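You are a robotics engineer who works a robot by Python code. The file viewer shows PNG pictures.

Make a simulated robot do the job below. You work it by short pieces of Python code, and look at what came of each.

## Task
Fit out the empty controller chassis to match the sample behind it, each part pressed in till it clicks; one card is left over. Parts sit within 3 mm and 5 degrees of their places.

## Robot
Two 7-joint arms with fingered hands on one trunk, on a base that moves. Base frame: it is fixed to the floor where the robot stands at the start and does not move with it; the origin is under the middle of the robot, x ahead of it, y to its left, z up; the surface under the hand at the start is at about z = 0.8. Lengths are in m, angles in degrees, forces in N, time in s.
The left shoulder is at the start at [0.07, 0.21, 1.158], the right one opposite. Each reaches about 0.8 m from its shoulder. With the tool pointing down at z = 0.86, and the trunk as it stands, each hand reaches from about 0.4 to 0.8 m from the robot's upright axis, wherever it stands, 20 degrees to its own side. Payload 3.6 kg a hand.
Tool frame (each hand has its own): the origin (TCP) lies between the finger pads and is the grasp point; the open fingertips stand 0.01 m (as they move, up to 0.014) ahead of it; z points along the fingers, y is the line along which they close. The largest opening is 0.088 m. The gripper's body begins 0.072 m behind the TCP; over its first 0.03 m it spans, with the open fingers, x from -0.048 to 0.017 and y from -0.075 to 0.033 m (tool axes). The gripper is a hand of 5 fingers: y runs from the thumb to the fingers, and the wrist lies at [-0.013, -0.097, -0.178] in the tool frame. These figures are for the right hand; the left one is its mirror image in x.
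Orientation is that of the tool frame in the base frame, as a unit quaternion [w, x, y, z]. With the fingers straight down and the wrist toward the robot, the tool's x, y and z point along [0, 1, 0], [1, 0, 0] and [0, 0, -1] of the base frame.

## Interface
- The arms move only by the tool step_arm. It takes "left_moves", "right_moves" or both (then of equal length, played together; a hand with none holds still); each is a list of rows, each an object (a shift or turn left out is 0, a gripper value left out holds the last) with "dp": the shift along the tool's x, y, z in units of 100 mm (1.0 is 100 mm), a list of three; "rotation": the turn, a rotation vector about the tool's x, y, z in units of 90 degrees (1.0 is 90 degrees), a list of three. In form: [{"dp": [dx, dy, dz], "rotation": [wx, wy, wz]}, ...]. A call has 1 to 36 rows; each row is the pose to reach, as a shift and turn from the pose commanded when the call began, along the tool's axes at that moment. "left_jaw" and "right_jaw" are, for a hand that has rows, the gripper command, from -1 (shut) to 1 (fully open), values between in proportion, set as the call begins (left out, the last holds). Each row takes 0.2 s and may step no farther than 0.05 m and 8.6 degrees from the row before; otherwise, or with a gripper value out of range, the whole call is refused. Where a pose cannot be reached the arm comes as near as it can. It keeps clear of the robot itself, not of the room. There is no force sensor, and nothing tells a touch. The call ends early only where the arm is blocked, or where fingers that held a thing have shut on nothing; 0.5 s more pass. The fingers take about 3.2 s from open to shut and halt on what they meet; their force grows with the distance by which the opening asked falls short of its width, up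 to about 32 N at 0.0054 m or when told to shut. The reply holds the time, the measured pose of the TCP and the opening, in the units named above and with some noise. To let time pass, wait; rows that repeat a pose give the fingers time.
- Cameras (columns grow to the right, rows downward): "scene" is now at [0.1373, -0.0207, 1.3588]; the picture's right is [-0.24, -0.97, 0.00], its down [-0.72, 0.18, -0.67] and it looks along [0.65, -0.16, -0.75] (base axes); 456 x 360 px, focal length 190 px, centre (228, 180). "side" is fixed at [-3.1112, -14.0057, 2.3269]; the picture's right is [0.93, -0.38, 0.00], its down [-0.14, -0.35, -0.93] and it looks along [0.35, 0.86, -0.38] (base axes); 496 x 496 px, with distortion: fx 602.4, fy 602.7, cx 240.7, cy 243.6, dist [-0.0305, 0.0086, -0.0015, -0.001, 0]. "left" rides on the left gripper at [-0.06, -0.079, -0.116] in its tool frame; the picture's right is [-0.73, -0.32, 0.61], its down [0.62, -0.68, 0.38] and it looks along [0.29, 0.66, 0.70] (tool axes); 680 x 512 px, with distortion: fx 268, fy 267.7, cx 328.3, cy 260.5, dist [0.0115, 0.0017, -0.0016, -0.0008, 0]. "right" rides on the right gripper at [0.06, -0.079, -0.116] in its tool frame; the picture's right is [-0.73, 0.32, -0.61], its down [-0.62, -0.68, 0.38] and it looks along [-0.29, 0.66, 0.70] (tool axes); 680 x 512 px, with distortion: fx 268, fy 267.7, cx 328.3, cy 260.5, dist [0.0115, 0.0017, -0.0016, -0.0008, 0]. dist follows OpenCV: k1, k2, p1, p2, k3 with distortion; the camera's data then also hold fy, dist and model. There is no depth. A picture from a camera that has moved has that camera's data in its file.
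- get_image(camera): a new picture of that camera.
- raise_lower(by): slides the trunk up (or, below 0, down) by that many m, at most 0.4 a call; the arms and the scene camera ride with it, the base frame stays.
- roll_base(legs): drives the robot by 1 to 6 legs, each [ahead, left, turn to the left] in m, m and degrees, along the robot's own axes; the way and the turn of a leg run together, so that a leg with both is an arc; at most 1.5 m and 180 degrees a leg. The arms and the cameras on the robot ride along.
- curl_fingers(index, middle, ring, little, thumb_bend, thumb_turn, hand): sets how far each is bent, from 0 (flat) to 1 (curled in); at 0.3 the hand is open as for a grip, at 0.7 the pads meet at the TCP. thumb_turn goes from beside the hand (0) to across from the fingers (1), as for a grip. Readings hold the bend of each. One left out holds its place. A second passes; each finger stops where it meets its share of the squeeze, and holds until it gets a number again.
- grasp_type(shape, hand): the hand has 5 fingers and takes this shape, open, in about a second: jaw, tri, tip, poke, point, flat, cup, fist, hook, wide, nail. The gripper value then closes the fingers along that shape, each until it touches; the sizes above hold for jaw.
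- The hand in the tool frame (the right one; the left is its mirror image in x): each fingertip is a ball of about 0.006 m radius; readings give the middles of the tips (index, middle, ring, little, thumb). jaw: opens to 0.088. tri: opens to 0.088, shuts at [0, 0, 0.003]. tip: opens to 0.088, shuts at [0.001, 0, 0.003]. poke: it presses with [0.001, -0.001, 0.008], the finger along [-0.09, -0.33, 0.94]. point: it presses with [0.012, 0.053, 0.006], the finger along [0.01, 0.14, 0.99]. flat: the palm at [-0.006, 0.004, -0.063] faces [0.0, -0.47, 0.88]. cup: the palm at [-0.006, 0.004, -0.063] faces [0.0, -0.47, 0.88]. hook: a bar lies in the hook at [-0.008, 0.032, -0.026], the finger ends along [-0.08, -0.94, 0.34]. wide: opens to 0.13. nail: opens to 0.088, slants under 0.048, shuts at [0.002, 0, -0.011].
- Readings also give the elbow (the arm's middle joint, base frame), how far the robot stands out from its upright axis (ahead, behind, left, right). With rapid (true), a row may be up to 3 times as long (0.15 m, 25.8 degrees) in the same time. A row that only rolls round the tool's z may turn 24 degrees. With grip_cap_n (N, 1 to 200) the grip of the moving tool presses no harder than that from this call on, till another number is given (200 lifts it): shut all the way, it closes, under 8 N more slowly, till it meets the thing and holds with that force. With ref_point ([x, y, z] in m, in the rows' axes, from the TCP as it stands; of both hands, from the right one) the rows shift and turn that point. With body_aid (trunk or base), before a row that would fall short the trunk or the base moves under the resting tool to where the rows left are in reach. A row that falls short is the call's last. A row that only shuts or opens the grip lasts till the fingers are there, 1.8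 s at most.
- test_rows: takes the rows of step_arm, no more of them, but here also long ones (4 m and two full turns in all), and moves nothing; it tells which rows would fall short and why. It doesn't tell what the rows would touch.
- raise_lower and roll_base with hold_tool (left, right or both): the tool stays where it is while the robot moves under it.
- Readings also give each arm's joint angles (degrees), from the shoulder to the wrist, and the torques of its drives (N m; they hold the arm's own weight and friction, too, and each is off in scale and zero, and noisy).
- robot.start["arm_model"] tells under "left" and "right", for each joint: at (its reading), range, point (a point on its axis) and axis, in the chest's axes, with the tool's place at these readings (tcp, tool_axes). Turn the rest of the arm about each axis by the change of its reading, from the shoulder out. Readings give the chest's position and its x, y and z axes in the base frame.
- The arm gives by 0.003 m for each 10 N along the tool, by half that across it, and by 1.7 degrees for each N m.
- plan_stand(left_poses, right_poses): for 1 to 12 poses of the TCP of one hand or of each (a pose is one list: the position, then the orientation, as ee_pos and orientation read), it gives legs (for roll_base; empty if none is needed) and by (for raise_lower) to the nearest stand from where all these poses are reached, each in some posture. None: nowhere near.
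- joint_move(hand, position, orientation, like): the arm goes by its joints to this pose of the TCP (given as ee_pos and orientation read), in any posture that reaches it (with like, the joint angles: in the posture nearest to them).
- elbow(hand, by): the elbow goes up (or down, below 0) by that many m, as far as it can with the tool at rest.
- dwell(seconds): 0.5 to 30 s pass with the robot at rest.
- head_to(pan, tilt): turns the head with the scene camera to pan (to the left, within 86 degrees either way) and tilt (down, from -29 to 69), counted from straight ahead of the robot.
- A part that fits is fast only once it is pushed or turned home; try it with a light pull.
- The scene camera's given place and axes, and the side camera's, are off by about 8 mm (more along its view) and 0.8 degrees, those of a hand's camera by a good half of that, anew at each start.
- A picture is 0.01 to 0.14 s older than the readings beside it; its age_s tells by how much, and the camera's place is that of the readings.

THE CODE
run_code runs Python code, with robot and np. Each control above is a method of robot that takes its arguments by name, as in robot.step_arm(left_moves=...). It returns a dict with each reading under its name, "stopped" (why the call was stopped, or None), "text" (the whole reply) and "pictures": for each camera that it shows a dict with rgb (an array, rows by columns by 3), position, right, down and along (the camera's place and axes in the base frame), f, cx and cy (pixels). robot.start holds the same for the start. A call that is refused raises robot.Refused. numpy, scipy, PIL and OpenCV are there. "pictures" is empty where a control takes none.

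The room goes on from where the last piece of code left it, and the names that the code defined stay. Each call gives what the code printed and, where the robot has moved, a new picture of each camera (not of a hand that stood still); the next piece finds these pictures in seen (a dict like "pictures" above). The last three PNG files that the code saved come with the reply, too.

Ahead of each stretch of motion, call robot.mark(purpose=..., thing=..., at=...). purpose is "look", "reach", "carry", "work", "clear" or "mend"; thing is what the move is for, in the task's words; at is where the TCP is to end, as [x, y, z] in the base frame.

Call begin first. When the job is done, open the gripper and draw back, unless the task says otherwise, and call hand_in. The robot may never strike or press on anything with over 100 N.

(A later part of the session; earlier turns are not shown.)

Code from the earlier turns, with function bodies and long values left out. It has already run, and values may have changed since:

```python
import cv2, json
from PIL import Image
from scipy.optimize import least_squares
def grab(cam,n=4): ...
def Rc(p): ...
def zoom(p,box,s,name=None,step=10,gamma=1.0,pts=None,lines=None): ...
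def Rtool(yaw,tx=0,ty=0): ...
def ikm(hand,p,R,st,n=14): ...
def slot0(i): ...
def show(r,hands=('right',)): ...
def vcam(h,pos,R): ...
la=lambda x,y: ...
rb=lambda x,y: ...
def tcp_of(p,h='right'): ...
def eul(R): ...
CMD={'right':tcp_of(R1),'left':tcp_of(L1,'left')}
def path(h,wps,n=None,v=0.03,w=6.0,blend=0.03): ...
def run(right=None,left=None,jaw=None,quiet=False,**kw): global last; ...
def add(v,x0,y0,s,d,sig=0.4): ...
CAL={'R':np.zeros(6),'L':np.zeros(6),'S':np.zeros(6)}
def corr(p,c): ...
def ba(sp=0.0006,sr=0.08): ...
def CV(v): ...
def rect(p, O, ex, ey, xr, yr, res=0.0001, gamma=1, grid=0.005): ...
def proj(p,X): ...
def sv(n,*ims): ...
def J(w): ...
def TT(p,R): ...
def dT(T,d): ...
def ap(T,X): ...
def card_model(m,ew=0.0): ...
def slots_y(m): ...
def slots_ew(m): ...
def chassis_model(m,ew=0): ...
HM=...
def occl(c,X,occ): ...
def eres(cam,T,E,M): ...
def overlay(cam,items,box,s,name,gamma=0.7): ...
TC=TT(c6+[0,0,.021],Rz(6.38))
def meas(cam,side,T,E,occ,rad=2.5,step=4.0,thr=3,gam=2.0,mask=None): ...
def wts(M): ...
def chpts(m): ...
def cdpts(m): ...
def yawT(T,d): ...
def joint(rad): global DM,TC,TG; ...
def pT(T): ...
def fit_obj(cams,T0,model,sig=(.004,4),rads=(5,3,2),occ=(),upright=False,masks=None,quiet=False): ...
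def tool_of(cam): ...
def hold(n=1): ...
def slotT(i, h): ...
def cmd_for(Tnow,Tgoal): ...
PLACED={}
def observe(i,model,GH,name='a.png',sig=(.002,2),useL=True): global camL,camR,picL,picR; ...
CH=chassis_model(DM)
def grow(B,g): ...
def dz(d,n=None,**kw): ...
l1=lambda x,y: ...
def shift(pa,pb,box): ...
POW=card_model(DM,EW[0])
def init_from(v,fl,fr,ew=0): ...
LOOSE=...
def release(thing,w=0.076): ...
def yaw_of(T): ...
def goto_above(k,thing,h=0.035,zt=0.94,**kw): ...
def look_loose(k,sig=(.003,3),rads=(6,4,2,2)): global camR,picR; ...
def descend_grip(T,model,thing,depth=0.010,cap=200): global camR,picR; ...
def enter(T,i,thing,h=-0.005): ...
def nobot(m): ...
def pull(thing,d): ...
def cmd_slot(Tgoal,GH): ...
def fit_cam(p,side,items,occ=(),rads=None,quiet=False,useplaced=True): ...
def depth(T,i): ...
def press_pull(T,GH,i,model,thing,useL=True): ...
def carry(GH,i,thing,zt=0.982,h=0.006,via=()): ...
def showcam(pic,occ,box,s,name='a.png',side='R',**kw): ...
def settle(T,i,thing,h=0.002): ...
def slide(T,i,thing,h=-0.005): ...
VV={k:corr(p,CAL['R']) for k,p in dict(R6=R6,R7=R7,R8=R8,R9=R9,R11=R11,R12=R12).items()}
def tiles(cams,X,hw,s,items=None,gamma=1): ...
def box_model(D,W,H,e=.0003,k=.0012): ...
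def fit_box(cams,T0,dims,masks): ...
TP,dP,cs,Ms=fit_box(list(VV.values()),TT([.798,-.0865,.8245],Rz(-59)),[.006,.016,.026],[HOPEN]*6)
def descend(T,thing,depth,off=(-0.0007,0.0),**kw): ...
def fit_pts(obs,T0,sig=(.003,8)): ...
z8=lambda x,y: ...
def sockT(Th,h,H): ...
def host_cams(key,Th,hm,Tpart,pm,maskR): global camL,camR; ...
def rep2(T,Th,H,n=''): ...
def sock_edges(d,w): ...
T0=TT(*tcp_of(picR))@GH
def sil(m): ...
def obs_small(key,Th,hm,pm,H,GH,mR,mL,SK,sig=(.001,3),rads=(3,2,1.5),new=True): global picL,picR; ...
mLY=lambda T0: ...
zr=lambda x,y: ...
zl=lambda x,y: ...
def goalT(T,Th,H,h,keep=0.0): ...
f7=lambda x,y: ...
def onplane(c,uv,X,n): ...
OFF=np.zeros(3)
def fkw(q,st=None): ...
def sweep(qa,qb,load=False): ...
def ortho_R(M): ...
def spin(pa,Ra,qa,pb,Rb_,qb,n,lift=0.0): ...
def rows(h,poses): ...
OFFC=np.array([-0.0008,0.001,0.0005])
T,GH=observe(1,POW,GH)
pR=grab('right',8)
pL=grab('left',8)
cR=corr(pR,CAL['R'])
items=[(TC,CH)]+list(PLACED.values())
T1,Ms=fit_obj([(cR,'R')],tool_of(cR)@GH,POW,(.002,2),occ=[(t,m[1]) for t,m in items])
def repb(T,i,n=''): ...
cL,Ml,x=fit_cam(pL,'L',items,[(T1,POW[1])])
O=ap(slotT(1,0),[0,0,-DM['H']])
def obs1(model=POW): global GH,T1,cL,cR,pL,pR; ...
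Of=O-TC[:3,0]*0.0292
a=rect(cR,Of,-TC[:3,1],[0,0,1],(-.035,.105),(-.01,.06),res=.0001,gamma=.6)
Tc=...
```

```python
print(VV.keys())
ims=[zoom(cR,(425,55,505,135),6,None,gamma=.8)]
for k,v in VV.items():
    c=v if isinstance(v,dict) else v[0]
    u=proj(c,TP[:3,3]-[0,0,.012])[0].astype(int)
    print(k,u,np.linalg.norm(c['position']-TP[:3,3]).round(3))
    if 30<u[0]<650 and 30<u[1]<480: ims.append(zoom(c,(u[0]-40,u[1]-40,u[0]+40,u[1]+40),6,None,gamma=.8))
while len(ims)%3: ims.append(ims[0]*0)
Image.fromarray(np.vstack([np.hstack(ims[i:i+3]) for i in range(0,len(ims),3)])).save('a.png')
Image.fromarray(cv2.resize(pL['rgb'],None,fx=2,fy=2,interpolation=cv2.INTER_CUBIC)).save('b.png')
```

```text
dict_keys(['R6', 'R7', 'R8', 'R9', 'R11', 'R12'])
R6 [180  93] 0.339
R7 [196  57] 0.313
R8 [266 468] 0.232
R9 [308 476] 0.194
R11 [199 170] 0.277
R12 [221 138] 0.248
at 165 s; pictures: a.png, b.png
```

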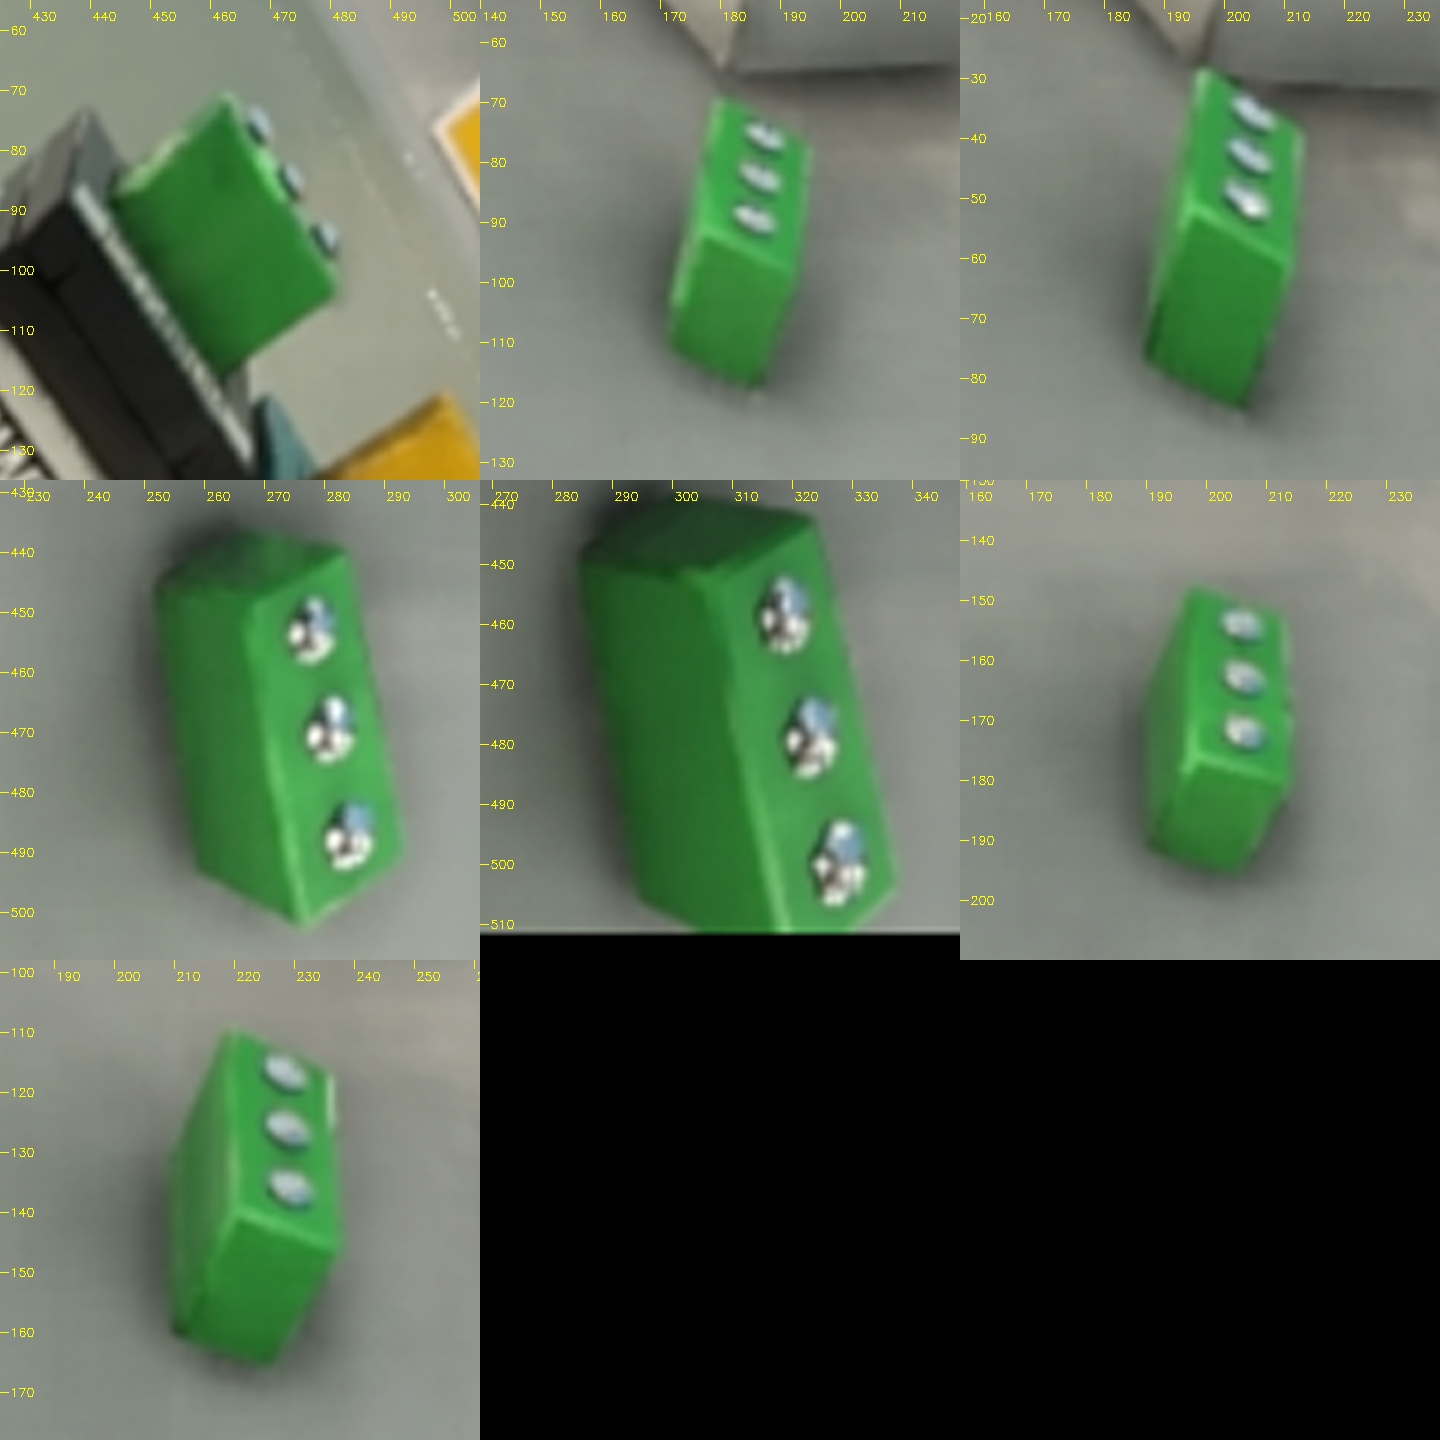

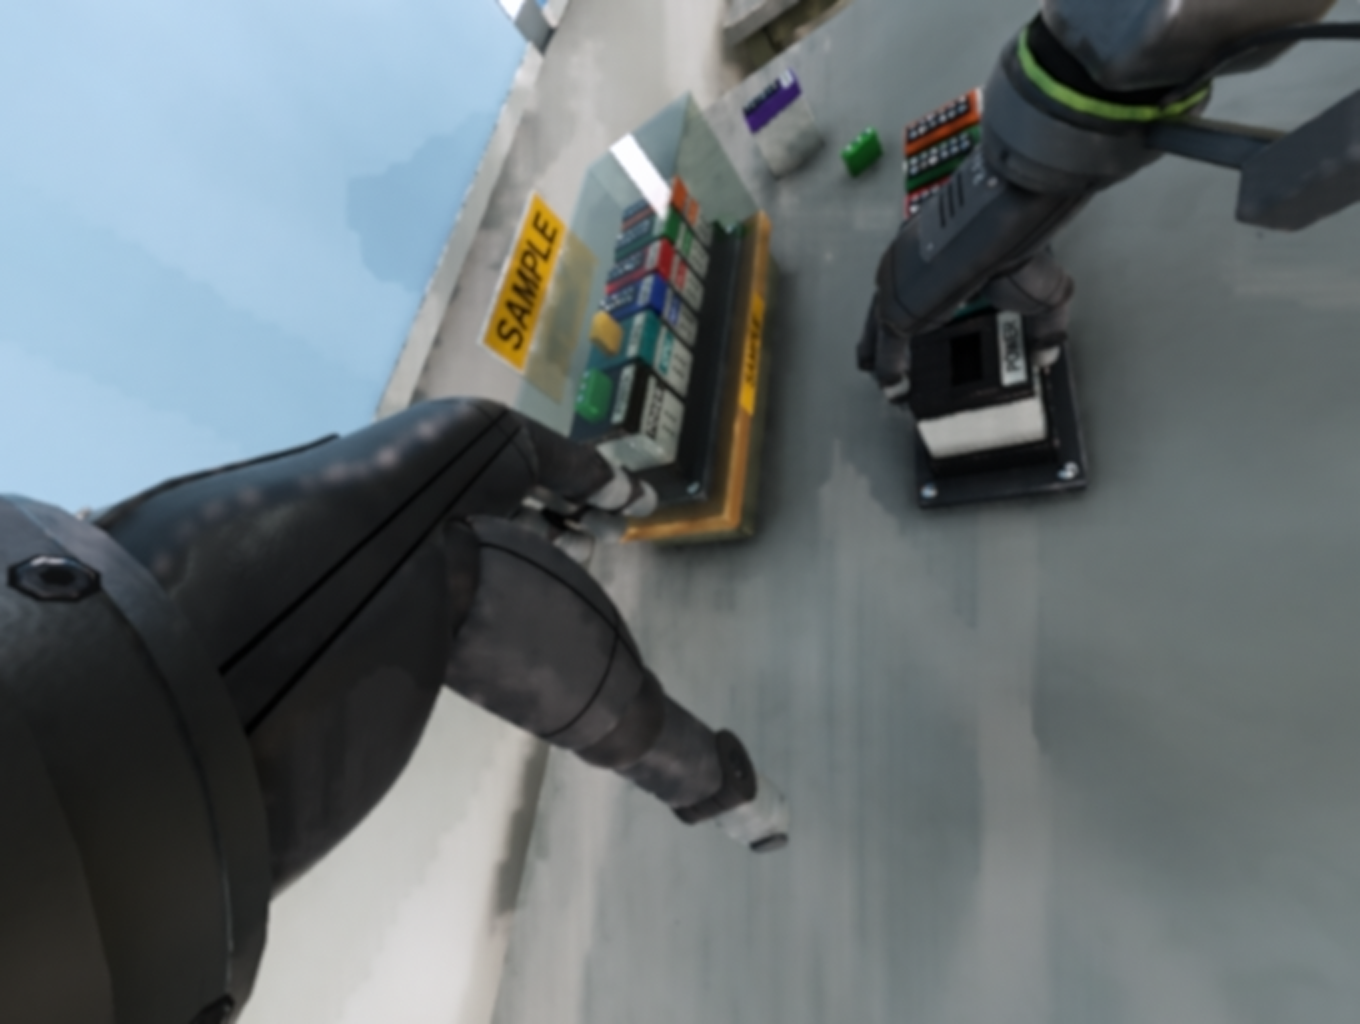

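```python
PM=box_model(*dP); LOOSE['plug']=(TP,PM,[])
print(LOOSE.keys())
pp=TP[:3,3]+[0,0,.03]; Rp=Rtool(-55.5); p0,Q=CMD['right']
ps=path('right',[([p0[0],p0[1],.945],Q),([pp[0],pp[1],.935],Rp),(pp,Rp)],v=0.03,blend=0.025)
print(len(ps)); 
for p,R in ps: print(p.round(3),eul(R).round(0),(p+R@[.06,-.079,-.116]).round(3))
print(robot.test_rows(right_moves=rows('right',ps+[(pp-[0,0,.037],Rp)]))['text'][:900])
```

```text
dict_keys(['plug'])
20
[0.675 0.236 0.893] [-2. -0.  8.] [0.588 0.29  1.006]
[0.675 0.236 0.911] [-2. -0.  8.] [0.588 0.29  1.025]
[0.676 0.234 0.93 ] [-2. -0.  8.] [0.589 0.288 1.043]
[0.68  0.224 0.942] [-2. -0.  6.] [0.595 0.28  1.055]
[0.688 0.203 0.944] [-2. -0.  1.] [0.607 0.265 1.057]
[0.697 0.178 0.943] [-2. -0. -4.] [0.622 0.247 1.057]
[0.707 0.151 0.942] [-2. -0. -9.] [0.638 0.226 1.056]
[0.717 0.124 0.942] [ -2.  -0. -14.] [0.655 0.205 1.055]
[0.728 0.096 0.941] [ -1.  -0. -20.] [0.674 0.182 1.055]
[0.738 0.068 0.94 ] [ -1.  -0. -25.] [0.693 0.158 1.054]
[0.749 0.04  0.939] [ -1.  -0. -31.] [0.712 0.134 1.053]
[0.759 0.012 0.938] [ -1.  -0. -36.] [0.731 0.108 1.053]
[ 0.769 -0.015  0.937] [ -0.  -0. -42.] [0.75  0.083 1.052]
[ 0.779 -0.042  0.936] [ -0.  -0. -47.] [0.769 0.058 1.052]
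[ 0.789 -0.067  0.935] [ -0.  -0. -52.] [0.787 0.033 1.051]
[ 0.794 -0.082  0.926] [  0.   0. -56.] [0.799 0.017 1.042]
[ 0.796 -0.087  0.908] [  0.   0. -56.] [0.801 0.012 1.024]
[ 0.796 -0.087  0.887] [  0.   0. -56.] [0.801 0.012 1.003]
[ 0.796 -0.087  0.869] [  0.   0. -56.] [0.801 0.012 0.985]
[ 0.796 -0.087  0.854] [  0.   0. -56.] [0.801 0.012 0.97 ]
every row is in reach
right fingertips at the last pose, as now bent (base frame): [[0.822, -0.11, 0.812], [0.81, -0.117, 0.812], [0.776, -0.095, 0.871], [0.768, -0.1, 0.875], [0.778, -0.061, 0.813]]
at 165 s; pictures: scene, side
```

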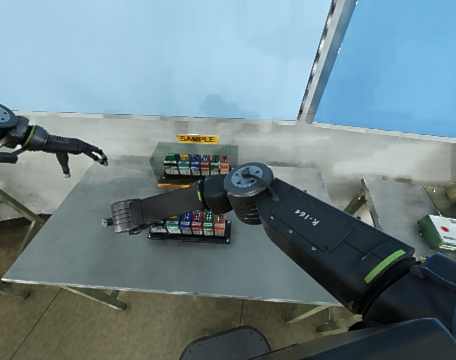

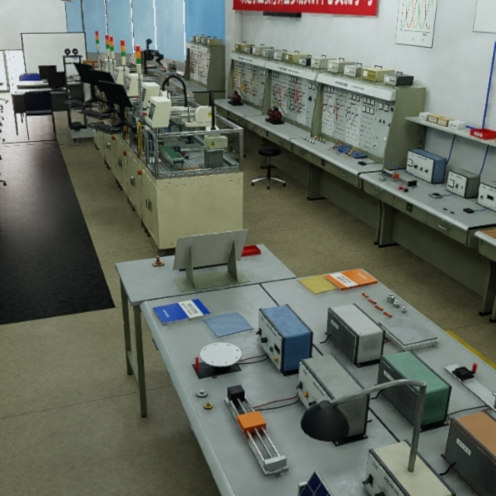

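```python
p0,Q=CMD['right']
robot.mark(purpose='clear',thing='power module',at=[p0[0],p0[1],.915])
r=run(hold(),jaw=J(.074))
print(r['right_fingertips'])
if r['right_width']>0.066:
    r=run(path('right',[([p0[0],p0[1],.915],Q)],n=3))
    robot.mark(purpose='reach',thing='green plug',at=pp.tolist())
    r=run(path('right',[([p0[0],p0[1],.945],Q),([pp[0],pp[1],.935],Rp),(pp,Rp)],v=0.03,blend=0.025),jaw=J(.042))
    pH=grab('right',4); cH=corr(pH,CAL['R'])
    overlay(cH,[(TP,PM[0],None)],(230,260,370,400),7,'a.png')
    print(r['right_fingertips'])
```

```text
right t 166.9 tcp [0.674  0.2371 0.8771] [-2.43 -0.25  7.7 ] err mm [-1.3  1.1 -0.8] read [0.6742, 0.2376, 0.8771] w 0.0746 q [74.0, -12.0, -106.0, 65.0, -137.0, 81.0, -75.0]
[[0.0065, 0.0449, 0.0032], [-0.006, 0.0433, 0.0022], [-0.0215, -0.006, -0.0475], [-0.03, -0.007, -0.053], [-0.0006, -0.0441, 0.0028]]
right t 168.1 tcp [0.6735 0.2364 0.9145] [-2.36 -0.3   7.76] err mm [-1.7  0.5 -0.5] read [0.6733, 0.2374, 0.9146] w 0.0726 q [83.0, -12.0, -110.0, 70.0, -127.0, 81.0, -72.0]
right t 172.2 tcp [ 0.7945 -0.085   0.8542] [  0.13  -0.08 -55.38] err mm [-1.6  1.9  0.3] read [0.7947, -0.0847, 0.8532] w 0.0413 q [97.0, 17.0, -143.0, 92.0, -102.0, 72.0, -22.0]
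[[0.0077, 0.0276, 0.0026], [-0.0075, 0.0267, 0.0031], [-0.0212, -0.0055, -0.0473], [-0.0303, -0.007, -0.0515], [0.0, -0.0269, 0.002]]
at 172 s; pictures: scene, right, side, a.png
```

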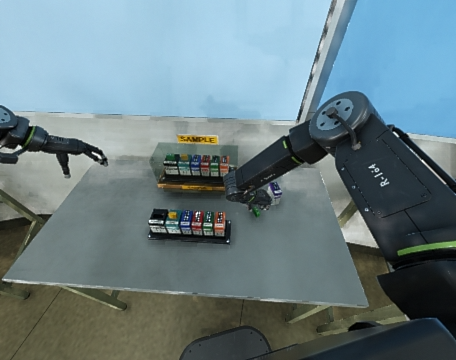

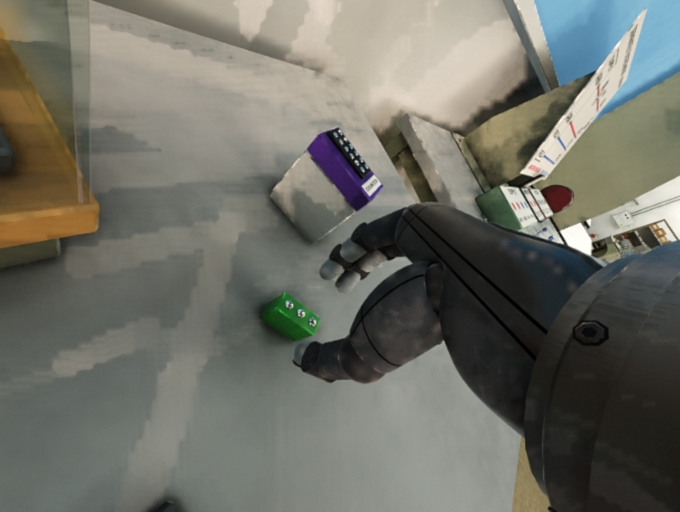

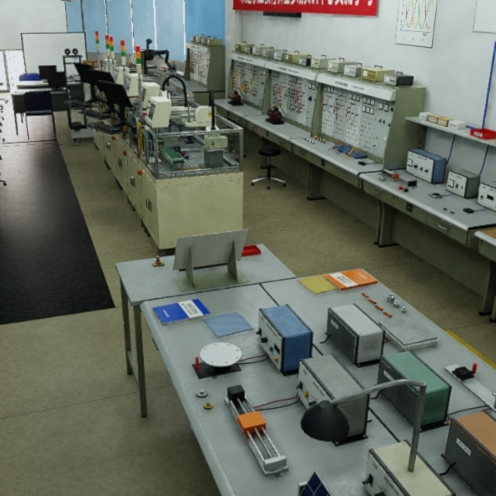

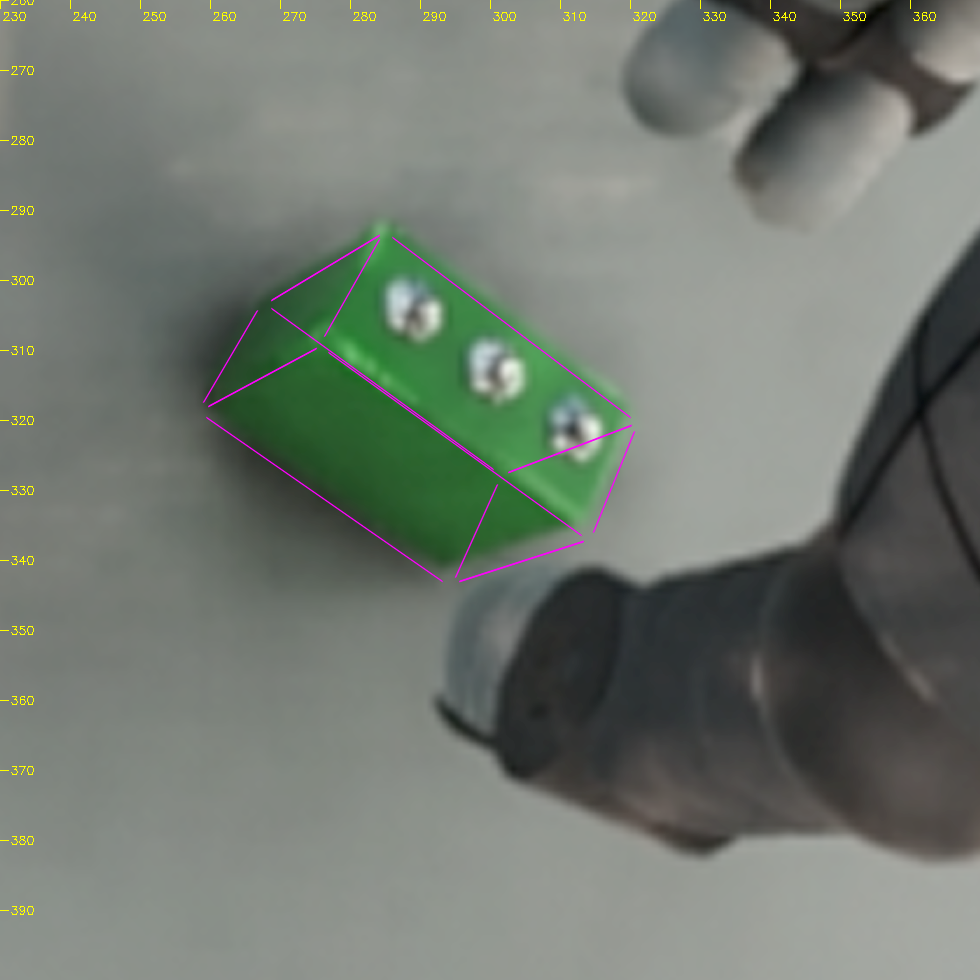

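```python
def gimg(c):
    a=c['rgb'].astype(float); g=(a[...,1]-(a[...,0]+a[...,2])/2)/(a[...,1]+10)
    q=dict(c); q['rgb']=np.repeat((np.clip((g-.05)/.42,0,1)*255)[...,None],3,2); q['g']=g; return q
from scipy.spatial import ConvexHull
def contour(c,T,thr=.27,box=45):
    u=proj(c,ap(T,[0,0,-.012]))[0]; g=gimg(c)['g']; s=4
    x0,y0=int(u[0])-box,int(u[1])-box
    G=cv2.warpAffine(g.astype(np.float32),np.array([[s,0,-x0*s],[0,s,-y0*s]],float),(2*box*s,2*box*s),flags=cv2.INTER_LINEAR)
    cs,_=cv2.findContours((G>thr).astype(np.uint8),cv2.RETR_EXTERNAL,cv2.CHAIN_APPROX_NONE)
    C=max(cs,key=cv2.contourArea)[::5,0]/s+[x0,y0]
    return C[(C[:,1]<509)]
def sdist(c,T,d,C,r=.0008):
    D,W,H=d; P=np.array([[a*(D-r),b*(W-r),z] for a in(-1,1) for b in(-1,1) for z in(-r,-H+r)])
    X=ap(T,P); U=proj(c,X); h=ConvexHull(U); V=U[h.vertices]
    A=V; B=np.roll(V,-1,0); AB=B-A
    t=np.clip(((C[:,None]-A)*AB).sum(2)/(AB**2).sum(1),0,1); dd=np.linalg.norm(C[:,None]-A-t[...,None]*AB,axis=2).min(1)
    ins=(C@h.equations[:,:2].T+h.equations[:,2]).max(1)<0
    return np.where(ins,-dd,dd)-r*268/((X.mean(0)-c['position'])@c['along'])
cams=[cH]+[(v if isinstance(v,dict) else v[0]) for v in VV.values()]
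Cs=[contour(c,TP) for c in cams]; n=len(cams)
def un(x): return yawT(TP,x[:4]),x[4:7],[cams[0]]+[corr(c,np.r_[x[7+3*i:10+3*i],0,0,0]) for i,c in enumerate(cams[1:])]
def f(x):
    T,d,cs=un(x); return np.concatenate([sdist(c,T,d,C)/.8 for c,C in zip(cs,Cs)]+[x[7:]/.0015,[(T[2,3]-d[2]-.7985)/.001]])
so=least_squares(f,np.r_[np.zeros(4),dP,np.zeros(3*n-3)],x_scale=.001,loss='soft_l1')
TP2,dP2,cs=un(so.x); print(pT(TP2),dP2*[2000,2000,1000],np.median(np.abs(so.fun)),(so.x[7:]*1000).round(1))
PM=box_model(*dP2)
im=overlay(cH,[(TP2,PM[0],None)],(240,275,340,375),9,None)
for u in Cs[0]: cv2.circle(im,tuple(np.round((u-[240,275])*9).astype(int).tolist()),2,(0,255,255),-1)
Image.fromarray(im).save('a.png')
print(pT(np.linalg.inv(tool_of(cH))@TP2))
```

```text
(array([ 0.7973, -0.0875,  0.8234]), array([  0.  ,   0.  , -54.96])) [14.39280154 31.48112615 25.64024481] 0.24541433133080354 [-1.9 -0.  -0.2 -1.8  0.5 -0.2 -3.   0.2  0.  -0.4 -0.9 -0.7 -0.5 -1.3 -1.  -0.2  0.  -0.3]
(array([0.0008, 0.0036, 0.0308]), array([179.87,  -0.08,  89.58]))
at 172 s; pictures: a.png
```

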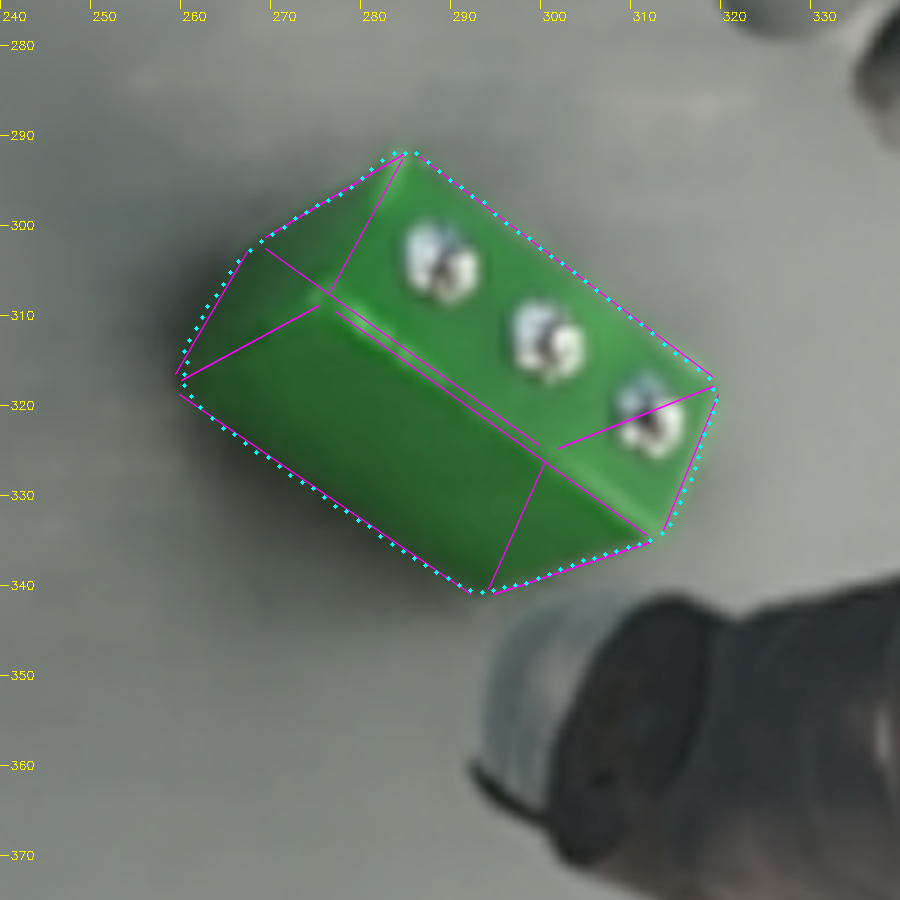

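```python
camR=cH
r=descend(TP2,'green plug',0.004,off=(0,0),jaw=J(.026))
pG=grab('right',4); cG=corr(pG,CAL['R'])
print(r['right_fingertips'])
print(pT(np.linalg.inv(tool_of(cG))@TP2))
overlay(cG,[(TP2,PM[0],None)],(260,260,380,380),8,'a.png')
```

```text
right t 173.5 tcp [ 0.7965 -0.0892  0.8194] [ -0.18  -0.01 -54.94] err mm [-2.4  0.2  0.3] read [0.7967, -0.0879, 0.8187] w 0.0255 q [92.0, 16.0, -144.0, 87.0, -104.0, 70.0, -22.0]
[[0.0067, 0.0194, 0.0029], [-0.0071, 0.0178, 0.004], [-0.0211, -0.0063, -0.0461], [-0.031, -0.0068, -0.0524], [-0.0004, -0.0199, 0.0035]]
(array([ 0.0016, -0.0009, -0.004 ]), array([-179.82,   -0.01,   90.02]))
at 173 s; pictures: scene, right, side, a.png
```

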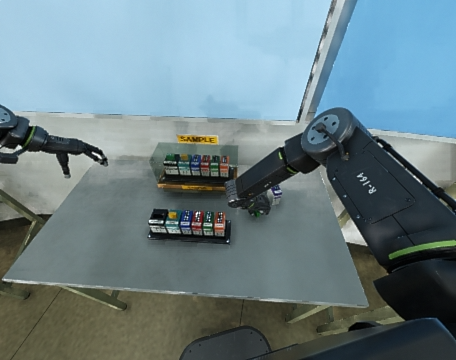

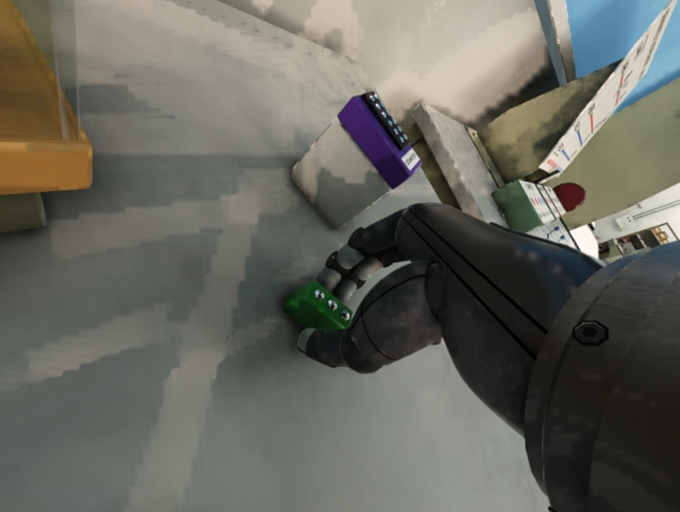

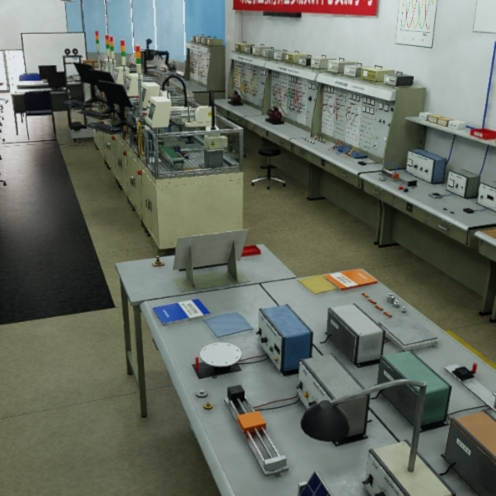

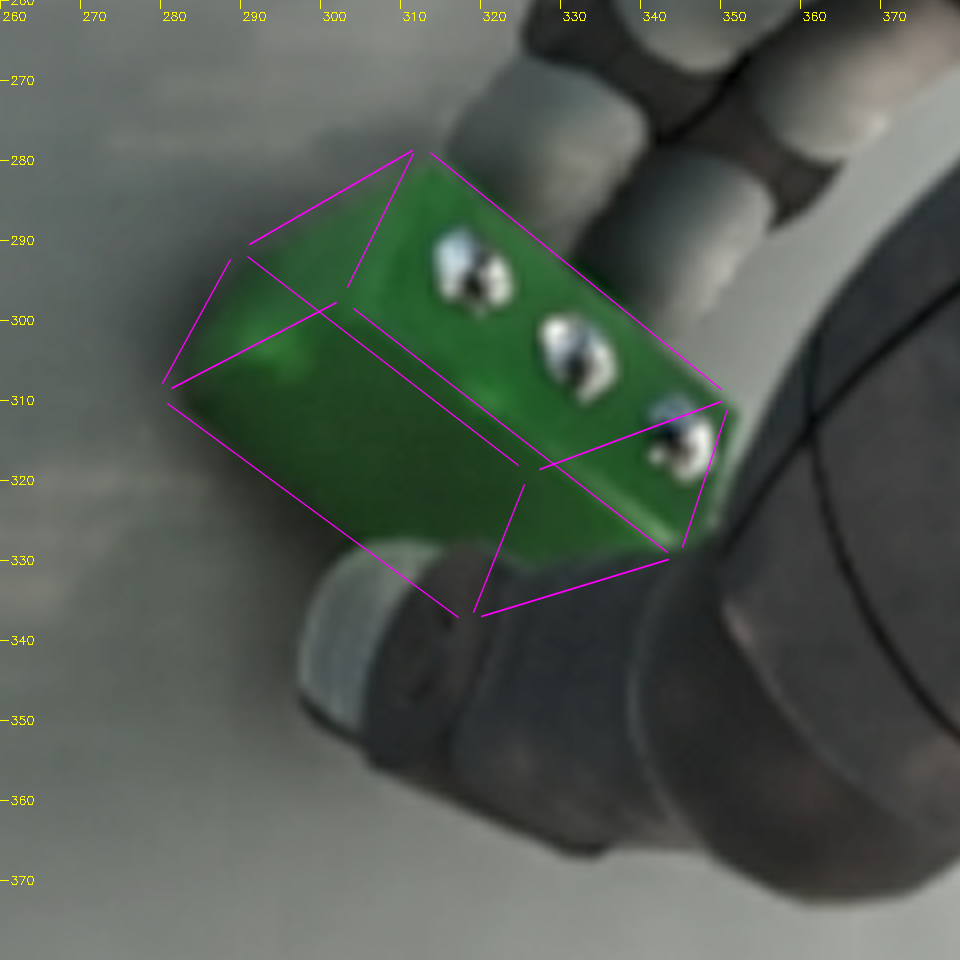

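```python
robot.mark(purpose='reach',thing='green plug',at=CMD['right'][0].tolist())
r=run(hold(),jaw=-1,grip_cap_n=8)
print(r['right_fingertips'])
pG=grab('right',4); cG=corr(pG,CAL['R'])
im=overlay(cG,[(TP2,PM[0],None)],(260,260,380,380),8,None)
C=contour(cG,TP2,thr=.22)
for u in C: cv2.circle(im,tuple(np.round((u-[260,260])*8).astype(int).tolist()),2,(0,255,255),-1)
Image.fromarray(im).save('a.png')
```

```text
right t 175.4 tcp [ 0.7963 -0.0895  0.8192] [ -0.19  -0.01 -54.95] err mm [-2.6 -0.1  0.1] read [0.7964, -0.0882, 0.8185] w 0.0084 q [92.0, 16.0, -144.0, 87.0, -104.0, 70.0, -22.0]
[[0.0074, 0.0104, 0.0033], [-0.0073, 0.0086, 0.005], [-0.0201, -0.0054, -0.0513], [-0.03, -0.0074, -0.0561], [0.0012, -0.0122, 0.0029]]
at 175 s; pictures: scene, right, side, a.png
```

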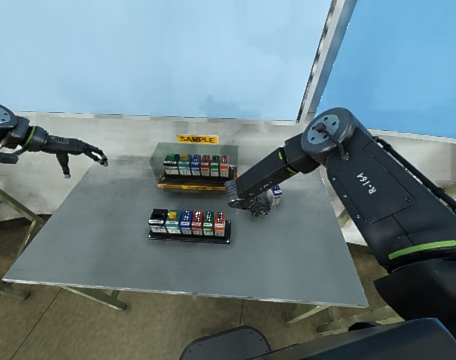

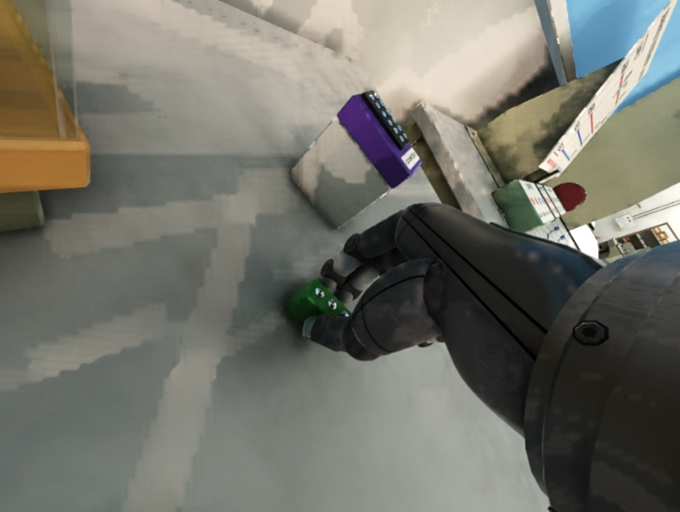

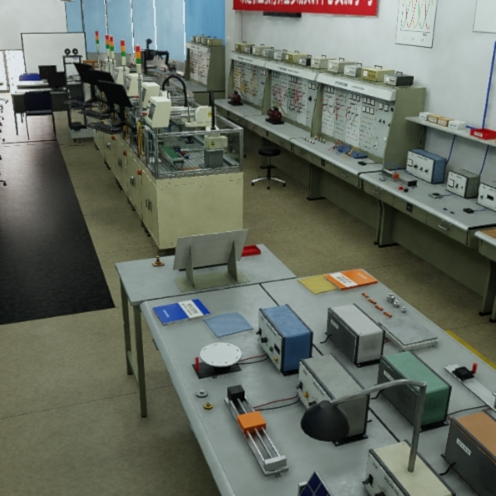

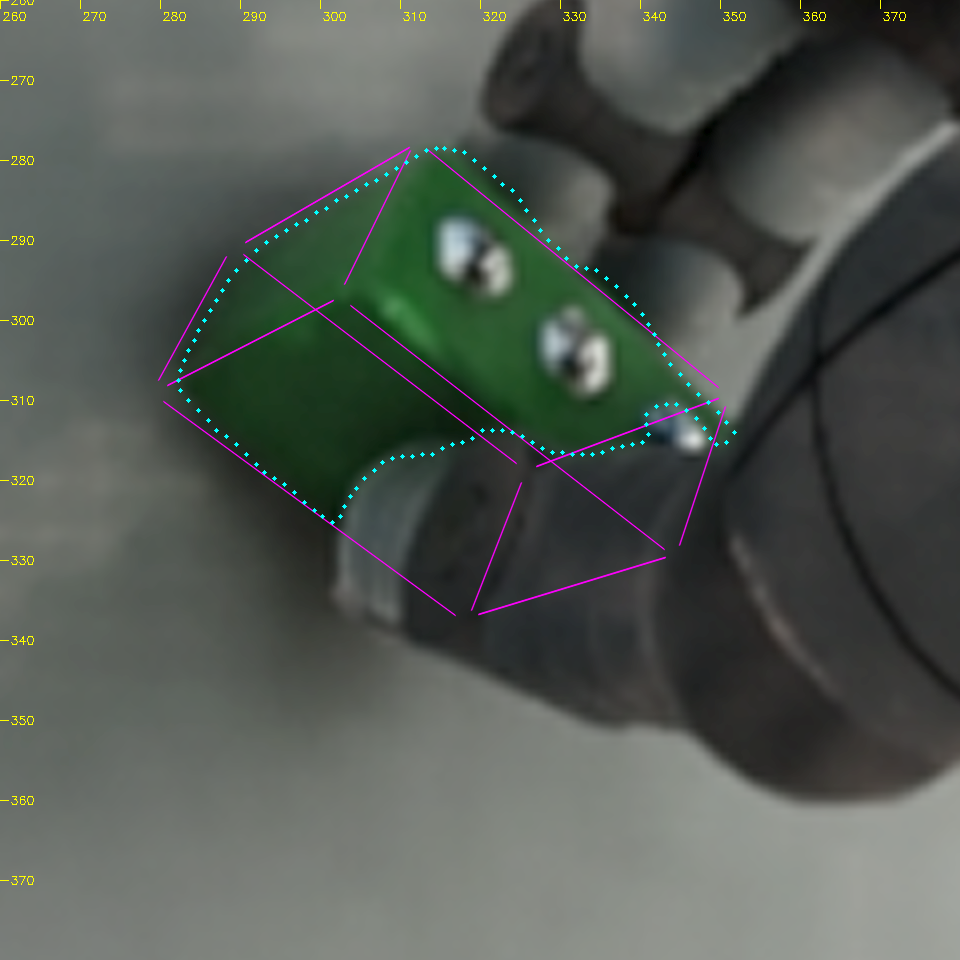

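```python
HP=dP2[2]
GP=np.linalg.inv(tool_of(cG))@TP2; GP[:3,3]=[.0006,-.0005,-.004]; print(pT(GP))
Th=PLACED['power'][0]; OFFC=np.array([-.0013,.0011,0.0])
pg,Rg=cmd_slot(sockT(Th,.008,HP),GP); p0,Q=CMD['right']
ps=path('right',[([p0[0],p0[1],.90],Q),([p0[0]-.012,p0[1]+.02,.945],Q),([pg[0],pg[1],.953],Rg),(pg,Rg)],v=0.027,blend=0.022)
print(len(ps),pg,eul(Rg))
t=robot.test_rows(right_moves=rows('right',ps))['text']; print(t[:300])
if t.startswith('every row'):
    robot.mark(purpose='carry',thing='green plug',at=pg.tolist())
    r=run(ps); print(r['right_fingertips'])
    pR=grab('right',5); pL=grab('left',5); cR=corr(pR,CAL['R'])
    items=[(TC,CH)]+list(PLACED.values()); T0=tool_of(cR)@GP
    cL,Ml,x=fit_cam(pL,'L',items,[(T0,PM[1])])
    SKP=sock_edges(.0072,.0163)
    u=proj(cL,ap(T0,[0,0,-.015]))[0].astype(int)
    sv('a.png',overlay(cR,[(T0,PM[0],None),(Th,SKP,None)],(250,255,365,370),7,None),overlay(cL,[(T0,PM[0],None),(Th,SKP,None)],(u[0]-35,u[1]-35,u[0]+35,u[1]+45),10,None))
```

```text
(array([ 0.0006, -0.0005, -0.004 ]), array([-179.81,   -0.01,   90.01]))
22 [0.67808149 0.23459398 0.91400834] [-0.18939588 -0.01461952  6.46405327]
every row is in reach
right fingertips at the last pose, as now bent (base frame): [[0.687, 0.244, 0.911], [0.686, 0.229, 0.91], [0.673, 0.215, 0.965], [0.673, 0.205, 0.97], [0.665, 0.235, 0.911]]
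right t 180.4 tcp [0.6766 0.2356 0.9155] [-0.2   0.04  6.37] err mm [-1.4  1.   1.4] read [0.6772, 0.236, 0.914] w 0.0079 q [82.0, -10.0, -109.0, 72.0, -129.0, 81.0, -71.0]
[[0.0074, 0.0104, 0.0033], [-0.0056, 0.0102, 0.0042], [-0.0206, -0.0044, -0.055], [-0.0306, -0.0047, -0.0588], [0.0012, -0.0122, 0.0029]]
cam L score 32 of 45 d [-0.53 -0.68  0.24  0.02 -0.05 -0.05]
Traceback (most recent call last):
  File "code107", line 16, in <module>
    sv('a.png',overlay(cR,[(T0,PM[0],None),(Th,SKP,None)],(250,255,365,370),7,None),overlay(cL,[(T0,PM[0],None),(Th,SKP,None)],(u[0]-35,u[1]-35,u[0]+35,u[1]+45),10,None))
    ~~^^^^^^^^^^^^^^^^^^^^^^^^^^^^^^^^^^^^^^^^^^^^^^^^^^^^^^^^^^^^^^^^^^^^^^^^^^^^^^^^^^^^^^^^^^^^^^^^^^^^^^^^^^^^^^^^^^^^^^^^^^^^^^^^^^^^^^^^^^^^^^^^^^^^^^^^^^^^^^^^^^^^
  File "code16", line 23, in sv
    def sv(n,*ims): Image.fromarray(np.hstack(ims)).save(n)
                                    ~~~~~~~~~^^^^^
ValueError: all the input array dimensions except for the concatenation axis must match exactly, but along dimension 0, the array at index 0 has size 805 and the array at index 1 has size 800
at 180 s; pictures: scene, right, side
```

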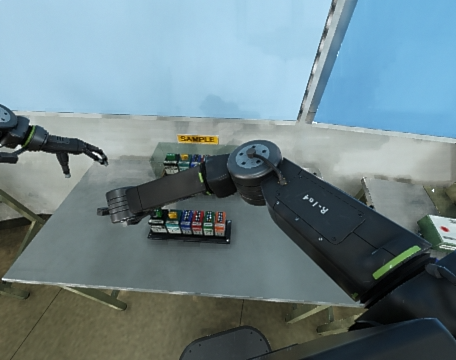

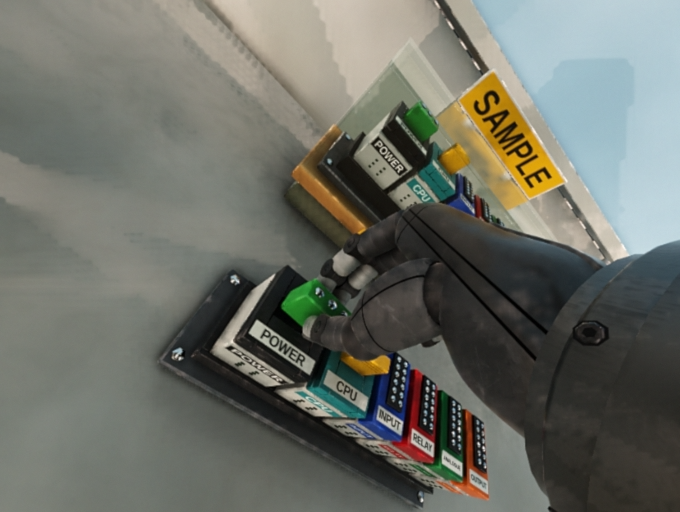

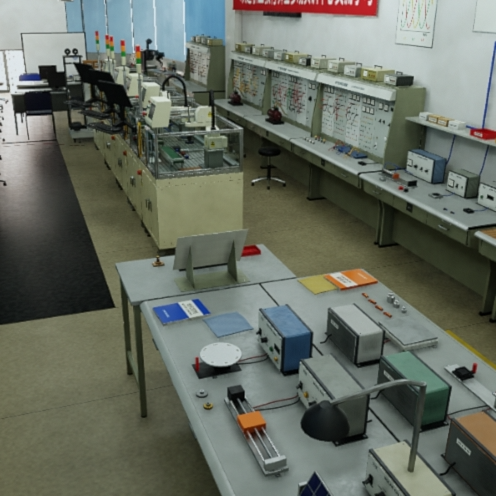

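```python
PH=({**nobot(POW)[0],**{'s'+k:(np.array(a)*[1 if k in 'ab' else .8,.9 if k in 'ab' else 1,1],np.array(b)*[1 if k in 'ab' else .8,.9 if k in 'ab' else 1,1],[(0,0,1)],[]) for k,(a,b) in SKP.items()}},POW[1])
mRP=np.array([[299,327],[303,316],[312,312],[323,311],[332,314],[345,311],[348,304],[317,277],[319,262],[345,232],[410,200],[680,240],[680,512],[540,512],[520,425],[440,345],[360,364],[300,341]],np.float32)
def reg(cam,side,T0,mask):
    oc=[(TC,CH[1])]+[(t,m[1]) for k,(t,m) in PLACED.items() if k!='power']+[(T0,grow(PM[1],.003)),(TT(*tcp_of(pR)),[((-.016,-.022,-.04),(.014,.022,.012))])]
    Tf,Ms=fit_obj([(cam,side)],Th,PH if side=='L' else nobot(POW),(.001,.3),rads=(3,2,1.5),occ=oc,masks=[mask])
    M=Th@np.linalg.inv(Tf); c=dict(cam); c['position']=ap(M,cam['position']); c['right'],c['down'],c['along']=(M[:3,:3]@Rc(cam)).T
    return c,Ms[0]
cR2,MR=reg(cR,'R',T0,mRP); cL2,ML=reg(cL,'L',T0,HM['L'])
T0=tool_of(cR2)@GP; rep2(T0,Th,HP)
u=proj(cL2,ap(Th,[0,0,0]))[0].astype(int)
sv('a.png',overlay(cR2,[(T0,PM[0],None),(Th,SKP,None),(Th,PH[0],MR)],(235,255,360,380),6.4,None,gamma=.5),overlay(cL2,[(T0,PM[0],None),(Th,PH[0],ML)],(u[0]-35,u[1]-50,u[0]+35,u[1]+30),10,None,gamma=.5))
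sv('b.png',zoom(cR2,(255,260,355,360),8,None,gamma=.5),zoom(cL2,(u[0]-35,u[1]-50,u[0]+35,u[1]+30),10,None,gamma=.5))
```

```text
fit n [171] mad 0.33 d [-0.29  0.05  0.59 -0.   -0.01 -0.79] sd [0.12 0.1  0.31 0.16 0.13 0.1 ]
fit n [54] mad 0.25 d [ 1.24  0.26  0.19  0.05 -0.03 -0.21] sd [0.22 0.58 0.81 0.3  0.28 0.45]
 bottom rel socket mm [ 0.12 -0.1   8.86] top [ 0.15 -0.1  34.5 ] rot [-0.01  0.06  0.69]
at 180 s; pictures: a.png, b.png
```

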